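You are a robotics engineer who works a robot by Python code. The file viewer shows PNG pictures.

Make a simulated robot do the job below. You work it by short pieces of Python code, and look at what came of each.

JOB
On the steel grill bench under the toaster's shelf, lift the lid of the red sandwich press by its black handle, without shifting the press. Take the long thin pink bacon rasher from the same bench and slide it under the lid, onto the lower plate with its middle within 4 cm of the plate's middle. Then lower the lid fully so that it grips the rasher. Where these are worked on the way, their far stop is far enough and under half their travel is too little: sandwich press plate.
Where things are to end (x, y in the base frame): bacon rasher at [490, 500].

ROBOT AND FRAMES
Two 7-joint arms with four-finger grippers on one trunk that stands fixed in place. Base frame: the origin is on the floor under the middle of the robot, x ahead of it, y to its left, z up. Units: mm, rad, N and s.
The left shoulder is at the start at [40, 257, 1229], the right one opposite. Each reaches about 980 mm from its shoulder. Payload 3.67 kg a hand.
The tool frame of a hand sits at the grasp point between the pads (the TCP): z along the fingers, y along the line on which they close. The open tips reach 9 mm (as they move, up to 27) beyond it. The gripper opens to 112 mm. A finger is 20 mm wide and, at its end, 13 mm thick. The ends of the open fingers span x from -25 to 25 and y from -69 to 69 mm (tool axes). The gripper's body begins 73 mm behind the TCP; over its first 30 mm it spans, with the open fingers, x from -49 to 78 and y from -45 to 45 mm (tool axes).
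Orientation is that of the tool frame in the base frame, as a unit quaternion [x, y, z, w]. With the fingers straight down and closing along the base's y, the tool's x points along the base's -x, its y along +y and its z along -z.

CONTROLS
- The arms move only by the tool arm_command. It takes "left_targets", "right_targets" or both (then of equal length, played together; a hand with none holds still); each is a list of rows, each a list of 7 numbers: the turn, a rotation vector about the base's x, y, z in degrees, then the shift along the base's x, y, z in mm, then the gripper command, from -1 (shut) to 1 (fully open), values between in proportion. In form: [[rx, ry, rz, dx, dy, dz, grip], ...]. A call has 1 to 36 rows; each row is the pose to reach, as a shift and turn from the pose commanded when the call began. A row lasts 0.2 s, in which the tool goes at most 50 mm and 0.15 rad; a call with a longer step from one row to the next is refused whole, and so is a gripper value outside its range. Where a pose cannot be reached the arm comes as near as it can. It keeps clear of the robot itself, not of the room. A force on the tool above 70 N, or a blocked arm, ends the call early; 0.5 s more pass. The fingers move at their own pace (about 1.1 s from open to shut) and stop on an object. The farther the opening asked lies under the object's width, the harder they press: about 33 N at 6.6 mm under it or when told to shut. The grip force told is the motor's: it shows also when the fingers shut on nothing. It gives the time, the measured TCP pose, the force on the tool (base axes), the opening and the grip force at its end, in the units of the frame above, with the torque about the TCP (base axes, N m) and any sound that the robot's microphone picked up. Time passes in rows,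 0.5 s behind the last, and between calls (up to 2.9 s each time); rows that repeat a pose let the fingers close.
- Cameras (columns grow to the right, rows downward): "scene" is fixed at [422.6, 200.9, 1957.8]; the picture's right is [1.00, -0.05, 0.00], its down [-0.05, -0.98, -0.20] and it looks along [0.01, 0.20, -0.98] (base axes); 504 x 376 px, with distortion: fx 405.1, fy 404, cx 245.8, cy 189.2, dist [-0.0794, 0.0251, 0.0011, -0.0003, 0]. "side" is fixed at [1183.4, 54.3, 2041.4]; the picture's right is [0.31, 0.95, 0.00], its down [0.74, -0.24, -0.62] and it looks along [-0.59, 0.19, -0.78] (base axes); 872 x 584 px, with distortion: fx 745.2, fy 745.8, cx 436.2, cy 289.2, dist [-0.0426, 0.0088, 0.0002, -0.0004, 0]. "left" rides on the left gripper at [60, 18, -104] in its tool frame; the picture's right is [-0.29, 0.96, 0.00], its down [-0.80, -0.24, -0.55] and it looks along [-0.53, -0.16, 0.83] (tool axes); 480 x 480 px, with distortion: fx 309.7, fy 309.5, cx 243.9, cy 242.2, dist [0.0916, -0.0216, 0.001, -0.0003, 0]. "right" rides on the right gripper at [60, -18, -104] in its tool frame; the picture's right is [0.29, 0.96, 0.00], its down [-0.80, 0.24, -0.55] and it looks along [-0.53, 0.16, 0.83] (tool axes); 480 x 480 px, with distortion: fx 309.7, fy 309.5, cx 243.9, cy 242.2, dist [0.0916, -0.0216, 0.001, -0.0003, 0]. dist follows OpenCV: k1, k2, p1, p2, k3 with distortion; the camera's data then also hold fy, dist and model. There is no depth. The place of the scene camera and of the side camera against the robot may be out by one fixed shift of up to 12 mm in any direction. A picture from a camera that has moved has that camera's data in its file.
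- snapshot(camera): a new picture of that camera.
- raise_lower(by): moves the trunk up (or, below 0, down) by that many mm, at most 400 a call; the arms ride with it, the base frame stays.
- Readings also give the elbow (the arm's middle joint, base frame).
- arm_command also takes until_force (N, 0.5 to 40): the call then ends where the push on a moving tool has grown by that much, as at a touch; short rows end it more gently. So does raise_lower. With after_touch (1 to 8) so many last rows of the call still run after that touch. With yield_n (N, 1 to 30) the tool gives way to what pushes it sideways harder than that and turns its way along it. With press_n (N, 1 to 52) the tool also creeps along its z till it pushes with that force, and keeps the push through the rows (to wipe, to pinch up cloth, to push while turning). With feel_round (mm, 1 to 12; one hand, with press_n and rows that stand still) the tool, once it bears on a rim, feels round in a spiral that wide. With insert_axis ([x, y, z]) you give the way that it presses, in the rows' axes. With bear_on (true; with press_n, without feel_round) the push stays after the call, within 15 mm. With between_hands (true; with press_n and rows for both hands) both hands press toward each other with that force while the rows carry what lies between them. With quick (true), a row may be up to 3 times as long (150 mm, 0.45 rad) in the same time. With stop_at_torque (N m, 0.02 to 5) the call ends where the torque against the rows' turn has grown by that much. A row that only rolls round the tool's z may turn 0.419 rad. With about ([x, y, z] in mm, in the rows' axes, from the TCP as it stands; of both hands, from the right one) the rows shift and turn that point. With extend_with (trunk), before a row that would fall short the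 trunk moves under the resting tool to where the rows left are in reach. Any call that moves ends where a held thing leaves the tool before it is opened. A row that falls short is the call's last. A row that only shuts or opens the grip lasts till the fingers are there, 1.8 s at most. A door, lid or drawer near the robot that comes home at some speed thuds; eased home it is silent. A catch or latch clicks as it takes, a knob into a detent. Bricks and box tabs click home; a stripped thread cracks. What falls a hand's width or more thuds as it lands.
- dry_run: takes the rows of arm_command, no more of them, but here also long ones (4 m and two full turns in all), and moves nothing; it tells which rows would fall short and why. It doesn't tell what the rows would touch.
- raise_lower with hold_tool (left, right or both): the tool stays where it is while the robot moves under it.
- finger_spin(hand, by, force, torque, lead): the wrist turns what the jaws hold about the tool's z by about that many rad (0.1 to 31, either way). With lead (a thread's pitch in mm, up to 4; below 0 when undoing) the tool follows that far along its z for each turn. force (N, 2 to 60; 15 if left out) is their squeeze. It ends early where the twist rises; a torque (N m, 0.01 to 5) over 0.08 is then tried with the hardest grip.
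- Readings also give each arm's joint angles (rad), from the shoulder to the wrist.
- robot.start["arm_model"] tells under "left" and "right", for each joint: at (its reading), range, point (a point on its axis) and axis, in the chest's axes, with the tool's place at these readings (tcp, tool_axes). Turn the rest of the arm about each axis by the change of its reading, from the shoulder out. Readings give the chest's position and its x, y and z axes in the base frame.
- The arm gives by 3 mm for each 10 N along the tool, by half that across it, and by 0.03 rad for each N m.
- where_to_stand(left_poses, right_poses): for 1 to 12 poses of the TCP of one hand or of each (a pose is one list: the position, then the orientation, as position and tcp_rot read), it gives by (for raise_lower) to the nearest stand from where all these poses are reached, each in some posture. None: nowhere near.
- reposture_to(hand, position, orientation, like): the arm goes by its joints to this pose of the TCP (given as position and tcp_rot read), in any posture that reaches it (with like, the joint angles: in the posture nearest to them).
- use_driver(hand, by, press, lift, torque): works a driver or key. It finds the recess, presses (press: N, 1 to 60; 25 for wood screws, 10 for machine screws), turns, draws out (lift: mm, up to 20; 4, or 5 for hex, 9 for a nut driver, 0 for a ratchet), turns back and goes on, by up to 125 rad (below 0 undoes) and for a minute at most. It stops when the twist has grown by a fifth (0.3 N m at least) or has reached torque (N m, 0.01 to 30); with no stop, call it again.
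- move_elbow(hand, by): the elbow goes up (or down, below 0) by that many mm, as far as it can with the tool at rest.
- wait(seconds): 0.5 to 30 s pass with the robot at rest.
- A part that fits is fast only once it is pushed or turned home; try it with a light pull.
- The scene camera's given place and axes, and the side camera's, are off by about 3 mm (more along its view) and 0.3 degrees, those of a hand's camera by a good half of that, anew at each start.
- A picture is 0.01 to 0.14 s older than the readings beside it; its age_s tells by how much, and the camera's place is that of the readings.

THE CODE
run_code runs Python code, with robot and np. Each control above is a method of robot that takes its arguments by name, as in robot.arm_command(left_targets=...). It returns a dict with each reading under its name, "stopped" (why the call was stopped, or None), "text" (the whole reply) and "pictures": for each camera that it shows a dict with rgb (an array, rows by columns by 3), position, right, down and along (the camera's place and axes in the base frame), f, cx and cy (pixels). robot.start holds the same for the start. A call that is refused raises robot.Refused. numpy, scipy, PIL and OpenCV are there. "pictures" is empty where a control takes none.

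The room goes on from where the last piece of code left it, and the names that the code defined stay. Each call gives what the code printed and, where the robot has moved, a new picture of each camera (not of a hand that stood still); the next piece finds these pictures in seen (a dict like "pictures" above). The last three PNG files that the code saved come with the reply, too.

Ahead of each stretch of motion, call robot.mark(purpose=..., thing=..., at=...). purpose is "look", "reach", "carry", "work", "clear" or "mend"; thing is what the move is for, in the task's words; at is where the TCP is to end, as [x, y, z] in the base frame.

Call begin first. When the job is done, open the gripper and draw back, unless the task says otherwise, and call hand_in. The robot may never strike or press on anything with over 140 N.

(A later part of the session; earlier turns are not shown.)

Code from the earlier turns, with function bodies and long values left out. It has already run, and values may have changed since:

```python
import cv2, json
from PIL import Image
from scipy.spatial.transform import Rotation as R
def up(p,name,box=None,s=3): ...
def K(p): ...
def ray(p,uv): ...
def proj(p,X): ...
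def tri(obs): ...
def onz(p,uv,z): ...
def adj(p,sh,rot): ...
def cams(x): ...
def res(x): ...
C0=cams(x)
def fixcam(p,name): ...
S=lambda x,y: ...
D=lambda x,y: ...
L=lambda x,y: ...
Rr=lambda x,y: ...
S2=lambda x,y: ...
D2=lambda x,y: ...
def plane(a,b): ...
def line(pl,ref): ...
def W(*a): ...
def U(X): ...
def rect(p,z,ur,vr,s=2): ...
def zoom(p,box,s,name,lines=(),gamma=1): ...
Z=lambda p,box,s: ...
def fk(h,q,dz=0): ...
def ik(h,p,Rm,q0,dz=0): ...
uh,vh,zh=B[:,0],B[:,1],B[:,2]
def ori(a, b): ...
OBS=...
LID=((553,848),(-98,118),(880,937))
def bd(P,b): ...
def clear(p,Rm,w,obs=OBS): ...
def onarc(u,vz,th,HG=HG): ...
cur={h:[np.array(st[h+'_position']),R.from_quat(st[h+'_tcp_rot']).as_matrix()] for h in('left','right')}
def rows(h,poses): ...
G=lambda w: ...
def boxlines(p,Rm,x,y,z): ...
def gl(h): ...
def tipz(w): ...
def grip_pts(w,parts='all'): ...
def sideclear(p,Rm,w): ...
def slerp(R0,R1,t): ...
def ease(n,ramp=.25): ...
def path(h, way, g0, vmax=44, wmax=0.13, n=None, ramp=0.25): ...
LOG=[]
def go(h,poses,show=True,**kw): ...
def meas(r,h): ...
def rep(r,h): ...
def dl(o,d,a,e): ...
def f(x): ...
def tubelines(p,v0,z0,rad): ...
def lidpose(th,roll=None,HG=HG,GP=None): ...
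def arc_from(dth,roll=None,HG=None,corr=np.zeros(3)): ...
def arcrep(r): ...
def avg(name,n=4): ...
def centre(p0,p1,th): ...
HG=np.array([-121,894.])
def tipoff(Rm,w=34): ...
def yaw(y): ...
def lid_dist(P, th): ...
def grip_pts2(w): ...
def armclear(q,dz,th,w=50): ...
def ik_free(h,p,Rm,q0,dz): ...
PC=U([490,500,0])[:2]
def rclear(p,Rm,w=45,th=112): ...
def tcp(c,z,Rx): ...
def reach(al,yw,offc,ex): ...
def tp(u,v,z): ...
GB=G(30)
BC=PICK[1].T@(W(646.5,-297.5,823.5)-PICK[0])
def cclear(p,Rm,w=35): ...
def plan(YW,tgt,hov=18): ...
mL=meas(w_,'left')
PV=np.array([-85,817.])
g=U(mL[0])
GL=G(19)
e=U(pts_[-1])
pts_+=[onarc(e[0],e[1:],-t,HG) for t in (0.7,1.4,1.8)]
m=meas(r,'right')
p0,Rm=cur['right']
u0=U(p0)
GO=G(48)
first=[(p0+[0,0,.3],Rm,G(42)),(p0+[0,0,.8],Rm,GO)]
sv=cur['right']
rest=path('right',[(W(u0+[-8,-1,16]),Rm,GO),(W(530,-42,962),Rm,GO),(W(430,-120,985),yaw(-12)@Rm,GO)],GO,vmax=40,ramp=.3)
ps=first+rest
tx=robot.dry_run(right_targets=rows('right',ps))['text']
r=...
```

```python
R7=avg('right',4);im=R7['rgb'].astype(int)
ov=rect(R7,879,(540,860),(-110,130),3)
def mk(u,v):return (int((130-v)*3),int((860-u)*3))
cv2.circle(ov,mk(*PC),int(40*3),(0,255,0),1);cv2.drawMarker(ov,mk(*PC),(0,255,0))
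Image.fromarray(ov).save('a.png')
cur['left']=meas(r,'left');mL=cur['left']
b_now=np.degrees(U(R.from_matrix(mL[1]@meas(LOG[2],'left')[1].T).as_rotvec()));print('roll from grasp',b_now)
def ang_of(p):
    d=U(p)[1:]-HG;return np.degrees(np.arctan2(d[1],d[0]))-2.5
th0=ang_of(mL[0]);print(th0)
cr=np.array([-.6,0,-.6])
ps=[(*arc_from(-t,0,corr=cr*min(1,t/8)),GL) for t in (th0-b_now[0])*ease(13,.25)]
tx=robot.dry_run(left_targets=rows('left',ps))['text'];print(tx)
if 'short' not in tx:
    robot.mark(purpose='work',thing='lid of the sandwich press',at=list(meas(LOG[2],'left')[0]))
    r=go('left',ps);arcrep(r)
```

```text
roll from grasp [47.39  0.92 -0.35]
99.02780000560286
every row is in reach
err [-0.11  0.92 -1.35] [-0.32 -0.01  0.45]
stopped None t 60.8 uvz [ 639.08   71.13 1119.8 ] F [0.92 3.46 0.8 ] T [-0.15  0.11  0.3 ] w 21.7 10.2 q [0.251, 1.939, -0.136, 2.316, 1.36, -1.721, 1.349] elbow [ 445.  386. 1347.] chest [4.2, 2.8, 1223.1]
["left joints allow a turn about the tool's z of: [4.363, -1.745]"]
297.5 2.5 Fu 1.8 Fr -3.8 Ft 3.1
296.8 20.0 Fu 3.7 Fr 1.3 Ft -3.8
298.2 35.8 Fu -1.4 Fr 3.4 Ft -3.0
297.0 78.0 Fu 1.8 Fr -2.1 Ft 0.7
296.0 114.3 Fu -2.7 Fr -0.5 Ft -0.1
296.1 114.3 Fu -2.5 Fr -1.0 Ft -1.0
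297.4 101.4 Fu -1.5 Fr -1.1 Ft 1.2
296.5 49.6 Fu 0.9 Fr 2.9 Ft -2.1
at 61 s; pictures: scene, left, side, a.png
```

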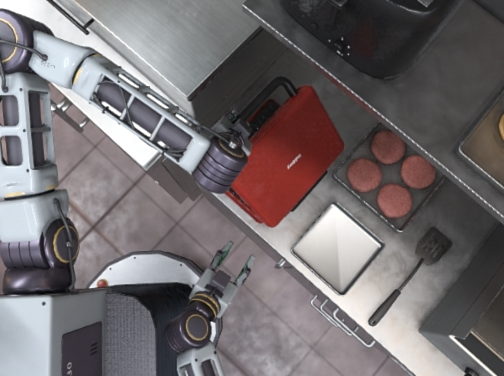

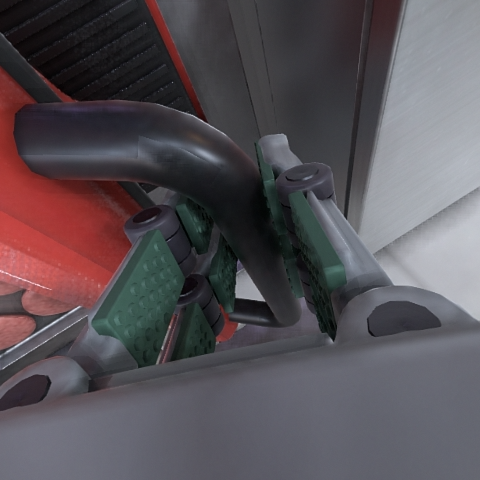

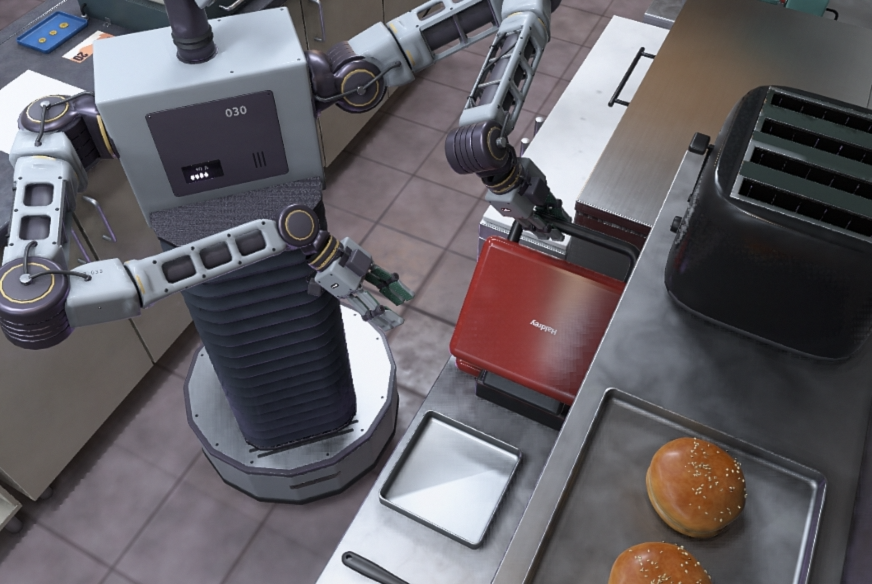

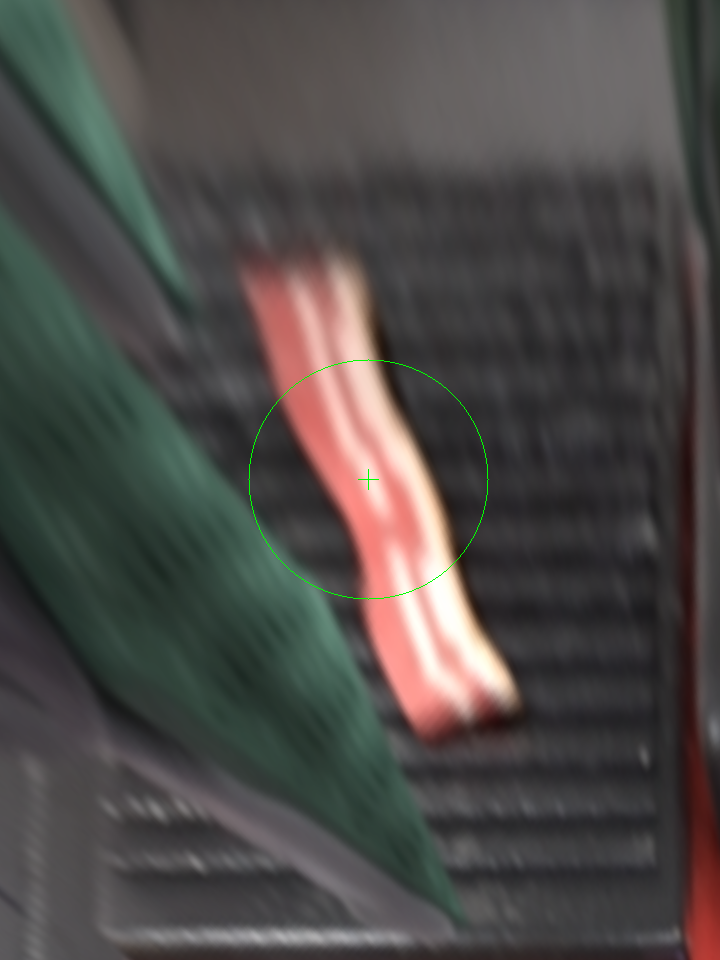

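```python
cur['left']=meas(r,'left');th0=ang_of(cur['left'][0])
cr=np.array([.3,.7,.8])
ps=[(*arc_from(-t,corr=cr*min(1,t/8)),-1) for t in (th0-4)*ease(12,.3)]
tx=robot.dry_run(left_targets=rows('left',ps))['text'];print(tx,[min(clear(p,R_,22).values()) for p,R_,g in ps])
if 'short' not in tx:
    r=go('left',ps,yield_n=4);arcrep(r)
    print(np.degrees(U(R.from_matrix(meas(r,'left')[1]@meas(LOG[2],'left')[1].T).as_rotvec())))
```

```text
every row is in reach [135, 122, 105, 87, 73, 58, 44, 30, 16, 11, 6, 3]
stopped None t 63.6 uvz [640.07 172.25 924.2 ] F [ 1.34 10.82 -2.2 ] T [-0.19  0.57 -0.07] w 21.9 32.9 q [0.857, 2.267, -1.508, 2.367, 0.942, -0.386, 1.518] elbow [ 310.  465. 1356.] chest [0.5, 3.6, 1222.1]
["left joints allow a turn about the tool's z of: [6.283, -2.094]"]
297.5 2.5 Fu 1.8 Fr -3.8 Ft 3.1
296.8 20.0 Fu 3.7 Fr 1.3 Ft -3.8
298.2 35.8 Fu -1.4 Fr 3.4 Ft -3.0
297.0 78.0 Fu 1.8 Fr -2.1 Ft 0.7
296.0 114.3 Fu -2.7 Fr -0.5 Ft -0.1
296.1 114.3 Fu -2.5 Fr -1.0 Ft -1.0
297.4 101.4 Fu -1.5 Fr -1.1 Ft 1.2
296.5 49.6 Fu 0.9 Fr 2.9 Ft -2.1
294.8 5.9 Fu 1.3 Fr 10.5 Ft -3.3
[ 4.05  0.62 -0.07]
at 64 s; pictures: scene, left, side
```

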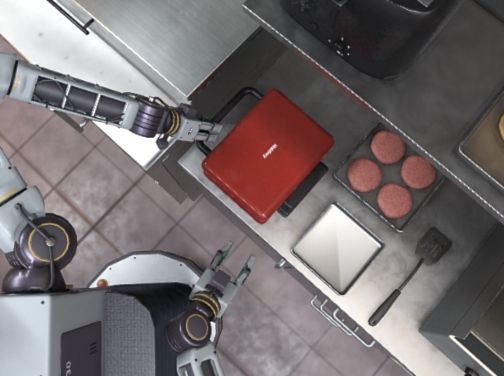

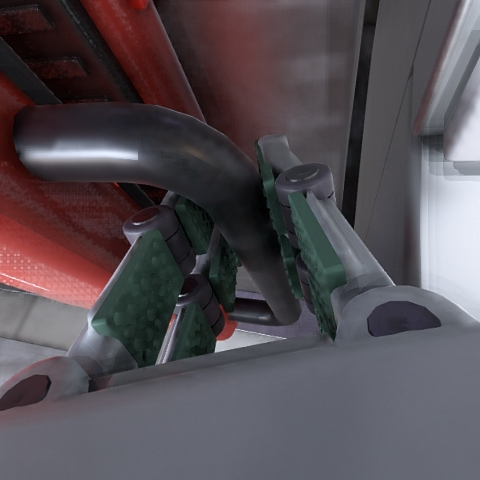

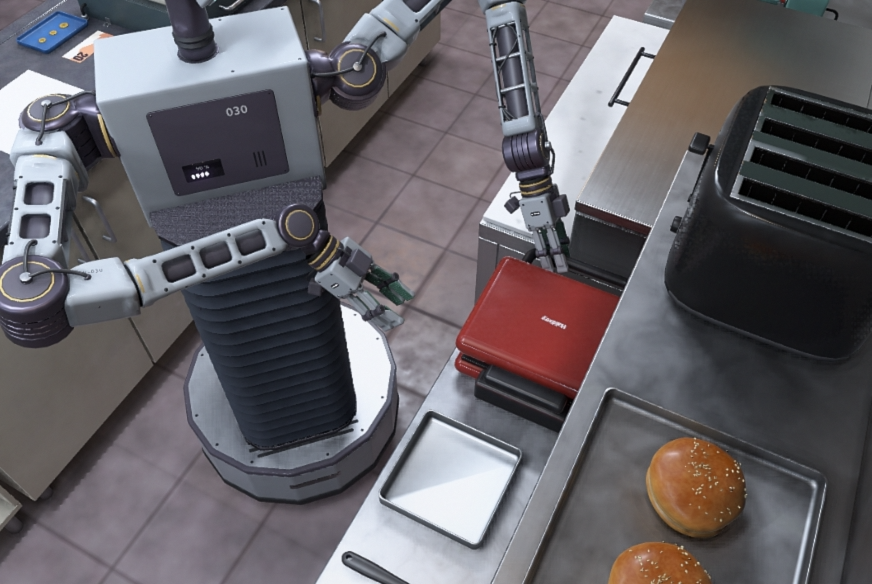

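```python
p0,Rm=cur['left']
rx=lambda t:R.from_rotvec(uh*np.radians(t)).as_matrix()
r=go('left',[(p0+W(.3,3.0,-2.0),rx(-.4)@Rm,-1),(p0+W(.5,5.6,-5),rx(-1)@Rm,-1)]);arcrep(r)
if abs(U(r['left_ft_force'])[1])<5:
    p0,Rm=cur['left']
    ps=[(p0+W(0,.06*d,-d),rx(-d/5.2)@Rm,-1) for d in np.arange(2,21,2)]
    r=go('left',ps,until_force=5);arcrep(r)
```

```text
err [-1.77 -5.18 -1.1 ] [ 0.07  0.22 -0.02]
stopped None t 64.4 uvz [638.8  172.68 918.1 ] F [-2.47 -0.21 -4.2 ] T [-0.12  0.11  0.26] w 21.6 32.4 q [0.862, 2.264, -1.534, 2.353, 0.935, -0.351, 1.518] elbow [ 310.  463. 1354.] chest [3.5, 2.9, 1222.2]
["left joints allow a turn about the tool's z of: [6.283, -2.094]"]
297.5 2.5 Fu 1.8 Fr -3.8 Ft 3.1
296.8 20.0 Fu 3.7 Fr 1.3 Ft -3.8
298.2 35.8 Fu -1.4 Fr 3.4 Ft -3.0
297.0 78.0 Fu 1.8 Fr -2.1 Ft 0.7
296.0 114.3 Fu -2.7 Fr -0.5 Ft -0.1
296.1 114.3 Fu -2.5 Fr -1.0 Ft -1.0
297.4 101.4 Fu -1.5 Fr -1.1 Ft 1.2
296.5 49.6 Fu 0.9 Fr 2.9 Ft -2.1
294.8 5.9 Fu 1.3 Fr 10.5 Ft -3.3
294.7 4.7 Fu -2.5 Fr -0.6 Ft -4.2
stopped stopped in row 9 (left hand): the force on the tool changed by as much as was asked; the commanded pose now lies on the row's line, as far along as the tool got t 66.8 uvz [639.01 173.88 906.2 ] F [-2.4  -1.84 -0.9 ] T [ 0.18 -0.08  0.58] w 21.6 31.9 q [0.885, 2.246, -1.593, 2.325, 0.906, -0.283, 1.534] elbow [ 311.  467. 1347.] chest [2.9, 3.4, 1222.7]
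["left joints allow a turn about the tool's z of: [6.283, -2.094]", "stopped in row 9 (left hand): the force on the tool changed by as much as was asked; the commanded pose now lies on the row's line, as far along as the tool got"]
297.5 2.5 Fu 1.8 Fr -3.8 Ft 3.1
296.8 20.0 Fu 3.7 Fr 1.3 Ft -3.8
298.2 35.8 Fu -1.4 Fr 3.4 Ft -3.0
297.0 78.0 Fu 1.8 Fr -2.1 Ft 0.7
296.0 114.3 Fu -2.7 Fr -0.5 Ft -0.1
296.1 114.3 Fu -2.5 Fr -1.0 Ft -1.0
297.4 101.4 Fu -1.5 Fr -1.1 Ft 1.2
296.5 49.6 Fu 0.9 Fr 2.9 Ft -2.1
294.8 5.9 Fu 1.3 Fr 10.5 Ft -3.3
294.7 4.7 Fu -2.5 Fr -0.6 Ft -4.2
295.1 2.4 Fu -2.4 Fr -1.9 Ft -0.8
at 67 s; pictures: scene, left, side
```

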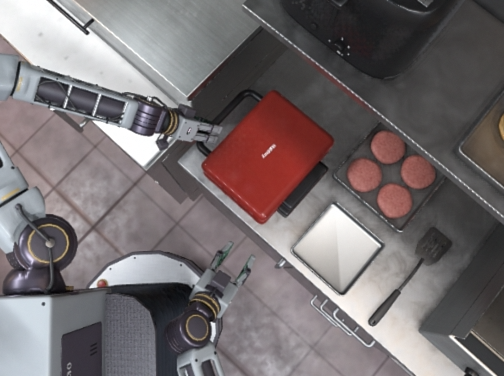

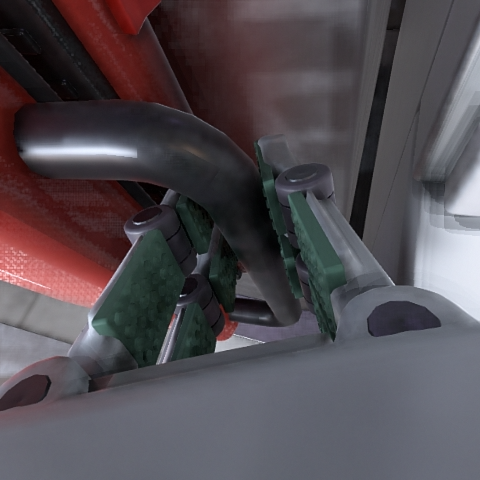

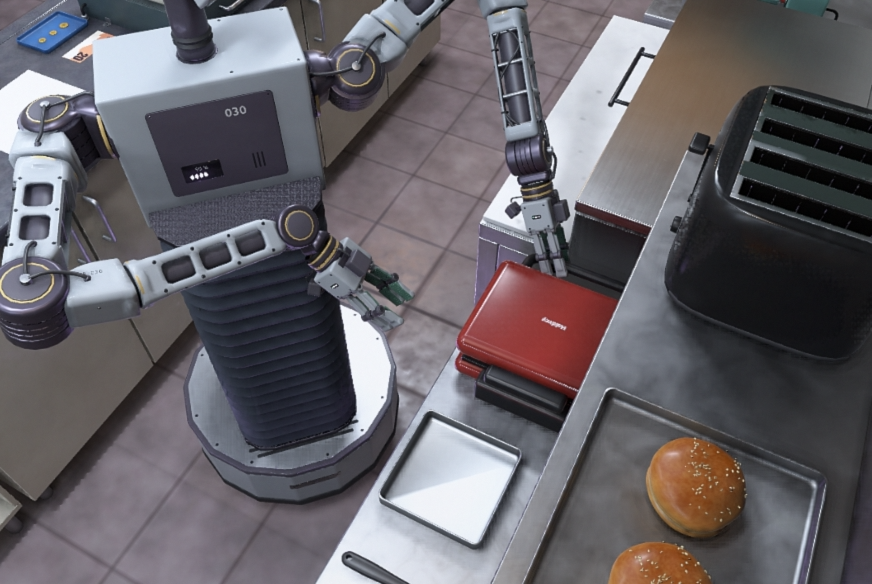

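```python
p0,Rm=cur['left']
first=[(p0,Rm,G(30)),(p0-Rm[:,2]*2,Rm,G(38))]
sv=cur['left'];cur['left']=[first[-1][0],Rm]
rest=path('left',[(p0-Rm[:,2]*45,Rm,G(38)),(W(598,185,1010),ori(20,-17),G(46)),(W(590,170,1080),ori(13,-12),G(60))],G(38),vmax=32,ramp=.35)
cur['left']=sv;ps=first+rest
print(len(ps),[min(clear(p,R_,(g+1)*56,{**OBS,'lid':LID}).values()) for p,R_,g in ps],[sideclear(p,R_,(g+1)*56) for p,R_,g in ps])
tx=robot.dry_run(left_targets=rows('left',ps))['text'];print(tx)
if 'short' not in tx:
    robot.mark(purpose='clear',thing='black handle of the sandwich press',at=list(ps[-1][0]))
    r=go('left',ps)
    sc,sd,R8,L8=avg('scene'),avg('side'),avg('right'),avg('left')
    a=zoom(sd,(445,240,635,440),4,None,gamma=.6);b=zoom(C0['side'],(445,240,635,440),4,None,gamma=.6)
    Image.fromarray(np.concatenate([a,b],1)).save('a.png')
    zoom(R8,(170,60,460,260),5,'b.png',gamma=.6)
    for nm,p_,box in[('side',sd,(455,345,570,430)),('side',sd,(535,308,575,338)),('scene',sc,(200,135,330,225))]:
        A=cv2.cvtColor(C0[nm]['rgb'],cv2.COLOR_RGB2GRAY).astype(np.float32)[box[1]:box[3],box[0]:box[2]]
        Bq=cv2.cvtColor(p_['rgb'],cv2.COLOR_RGB2GRAY).astype(np.float32)[box[1]:box[3],box[0]:box[2]]
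        cc,wm=cv2.findTransformECC(A,Bq,np.eye(2,3,dtype=np.float32),cv2.MOTION_TRANSLATION);print(nm,box,'shift px',wm[:,2],round(cc,3))
```

```text
10 [10, 9, 10, 18, 21, 22, 23, 28, 35, 41] [8, 9, 8, 7, 20, 46, 76, 106, 127, 136]
every row is in reach
err [-0.7   1.69  0.7 ] [-0.51 -0.48 -0.47]
stopped None t 70.6 uvz [ 589.3   171.69 1080.7 ] F [ 0.07  0.21 -0.3 ] T [-0.    0.01 -0.05] w 59.9 0.0 q [0.969, 2.478, -1.051, 2.389, 1.965, -0.995, 0.789] elbow [ 236.  467. 1381.] chest [3.5, 3.9, 1221.7]
["left joints allow a turn about the tool's z of: [3.84, -2.269]"]
side (455, 345, 570, 430) shift px [-1.    1.44] 0.913
side (535, 308, 575, 338) shift px [-0.69  1.34] 0.974
scene (200, 135, 330, 225) shift px [0.66 0.47] 0.956
at 71 s; pictures: scene, left, side, a.png, b.png
```

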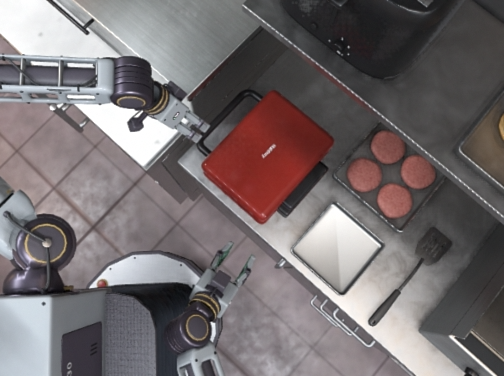

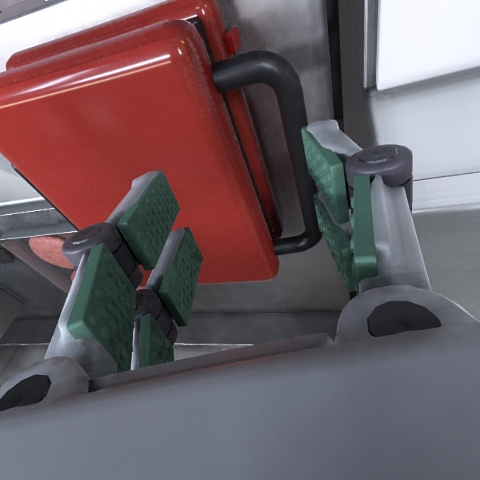

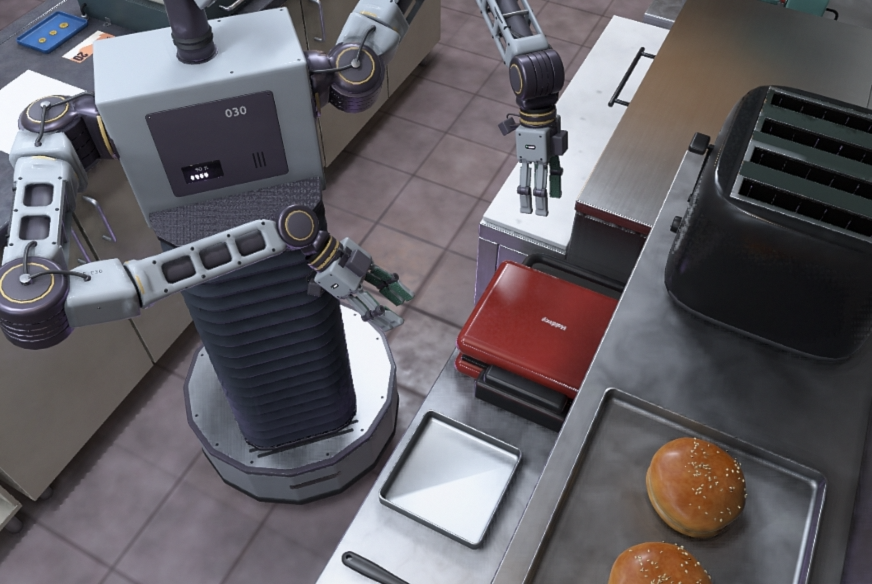

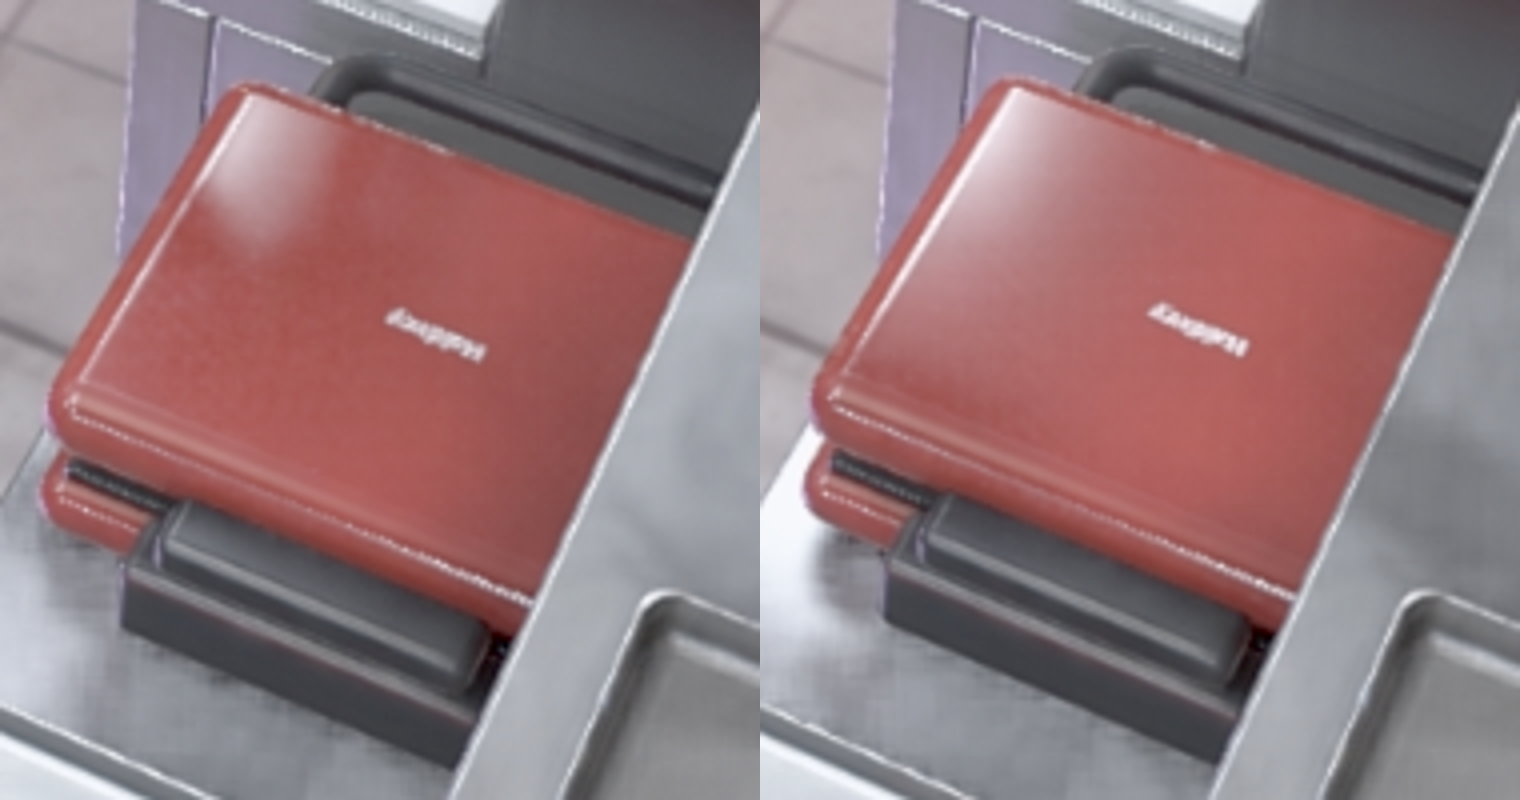

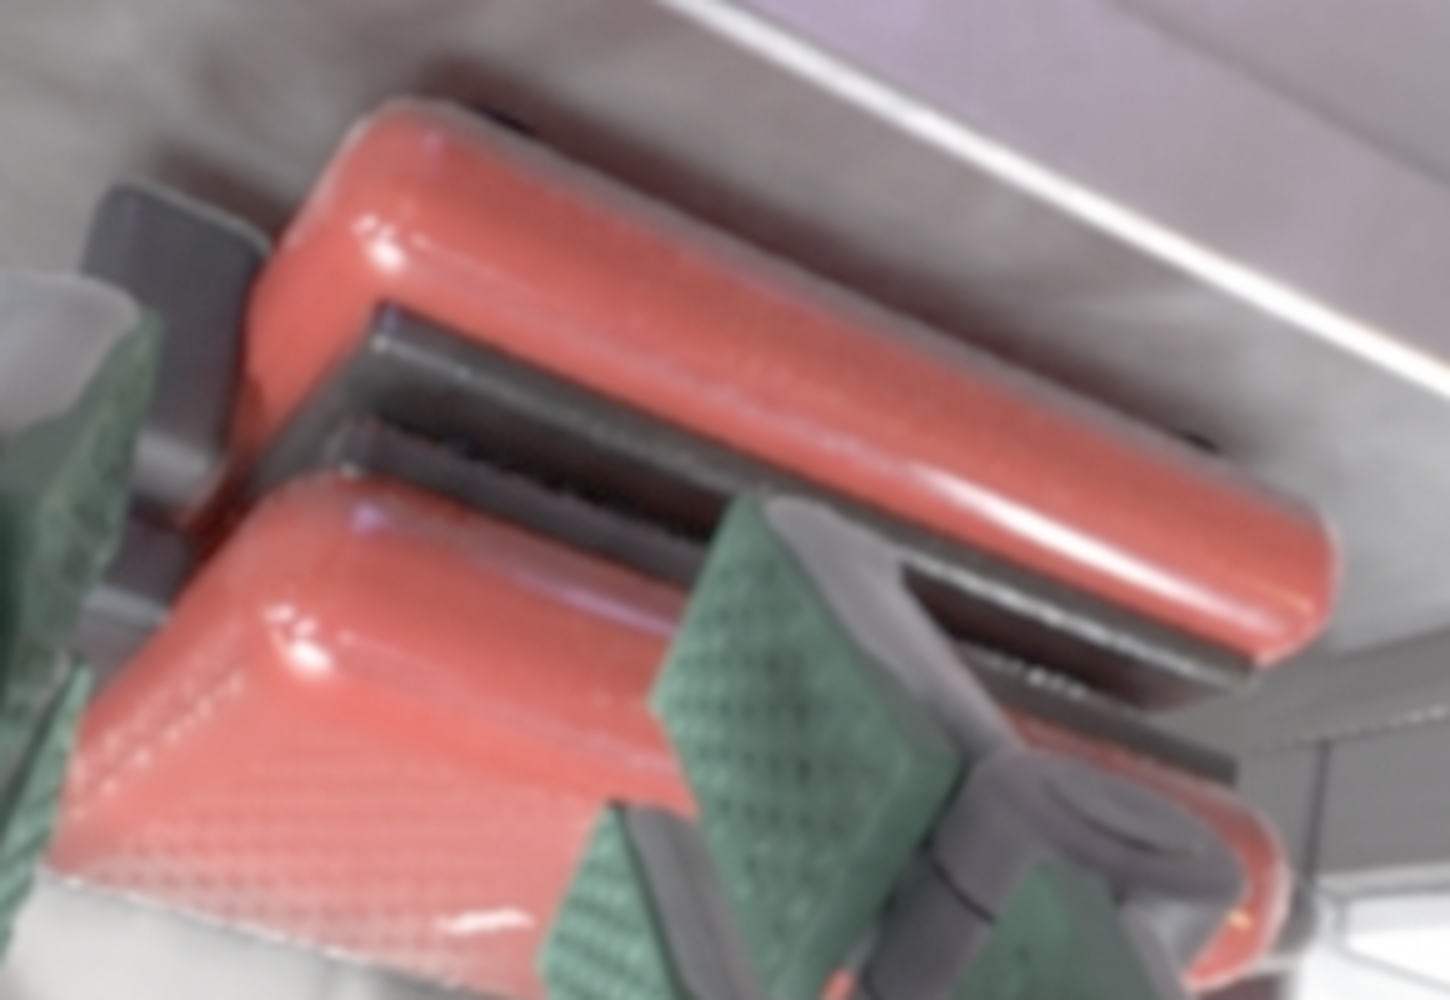

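Request:
hand_in()

```text
Handed in.
```

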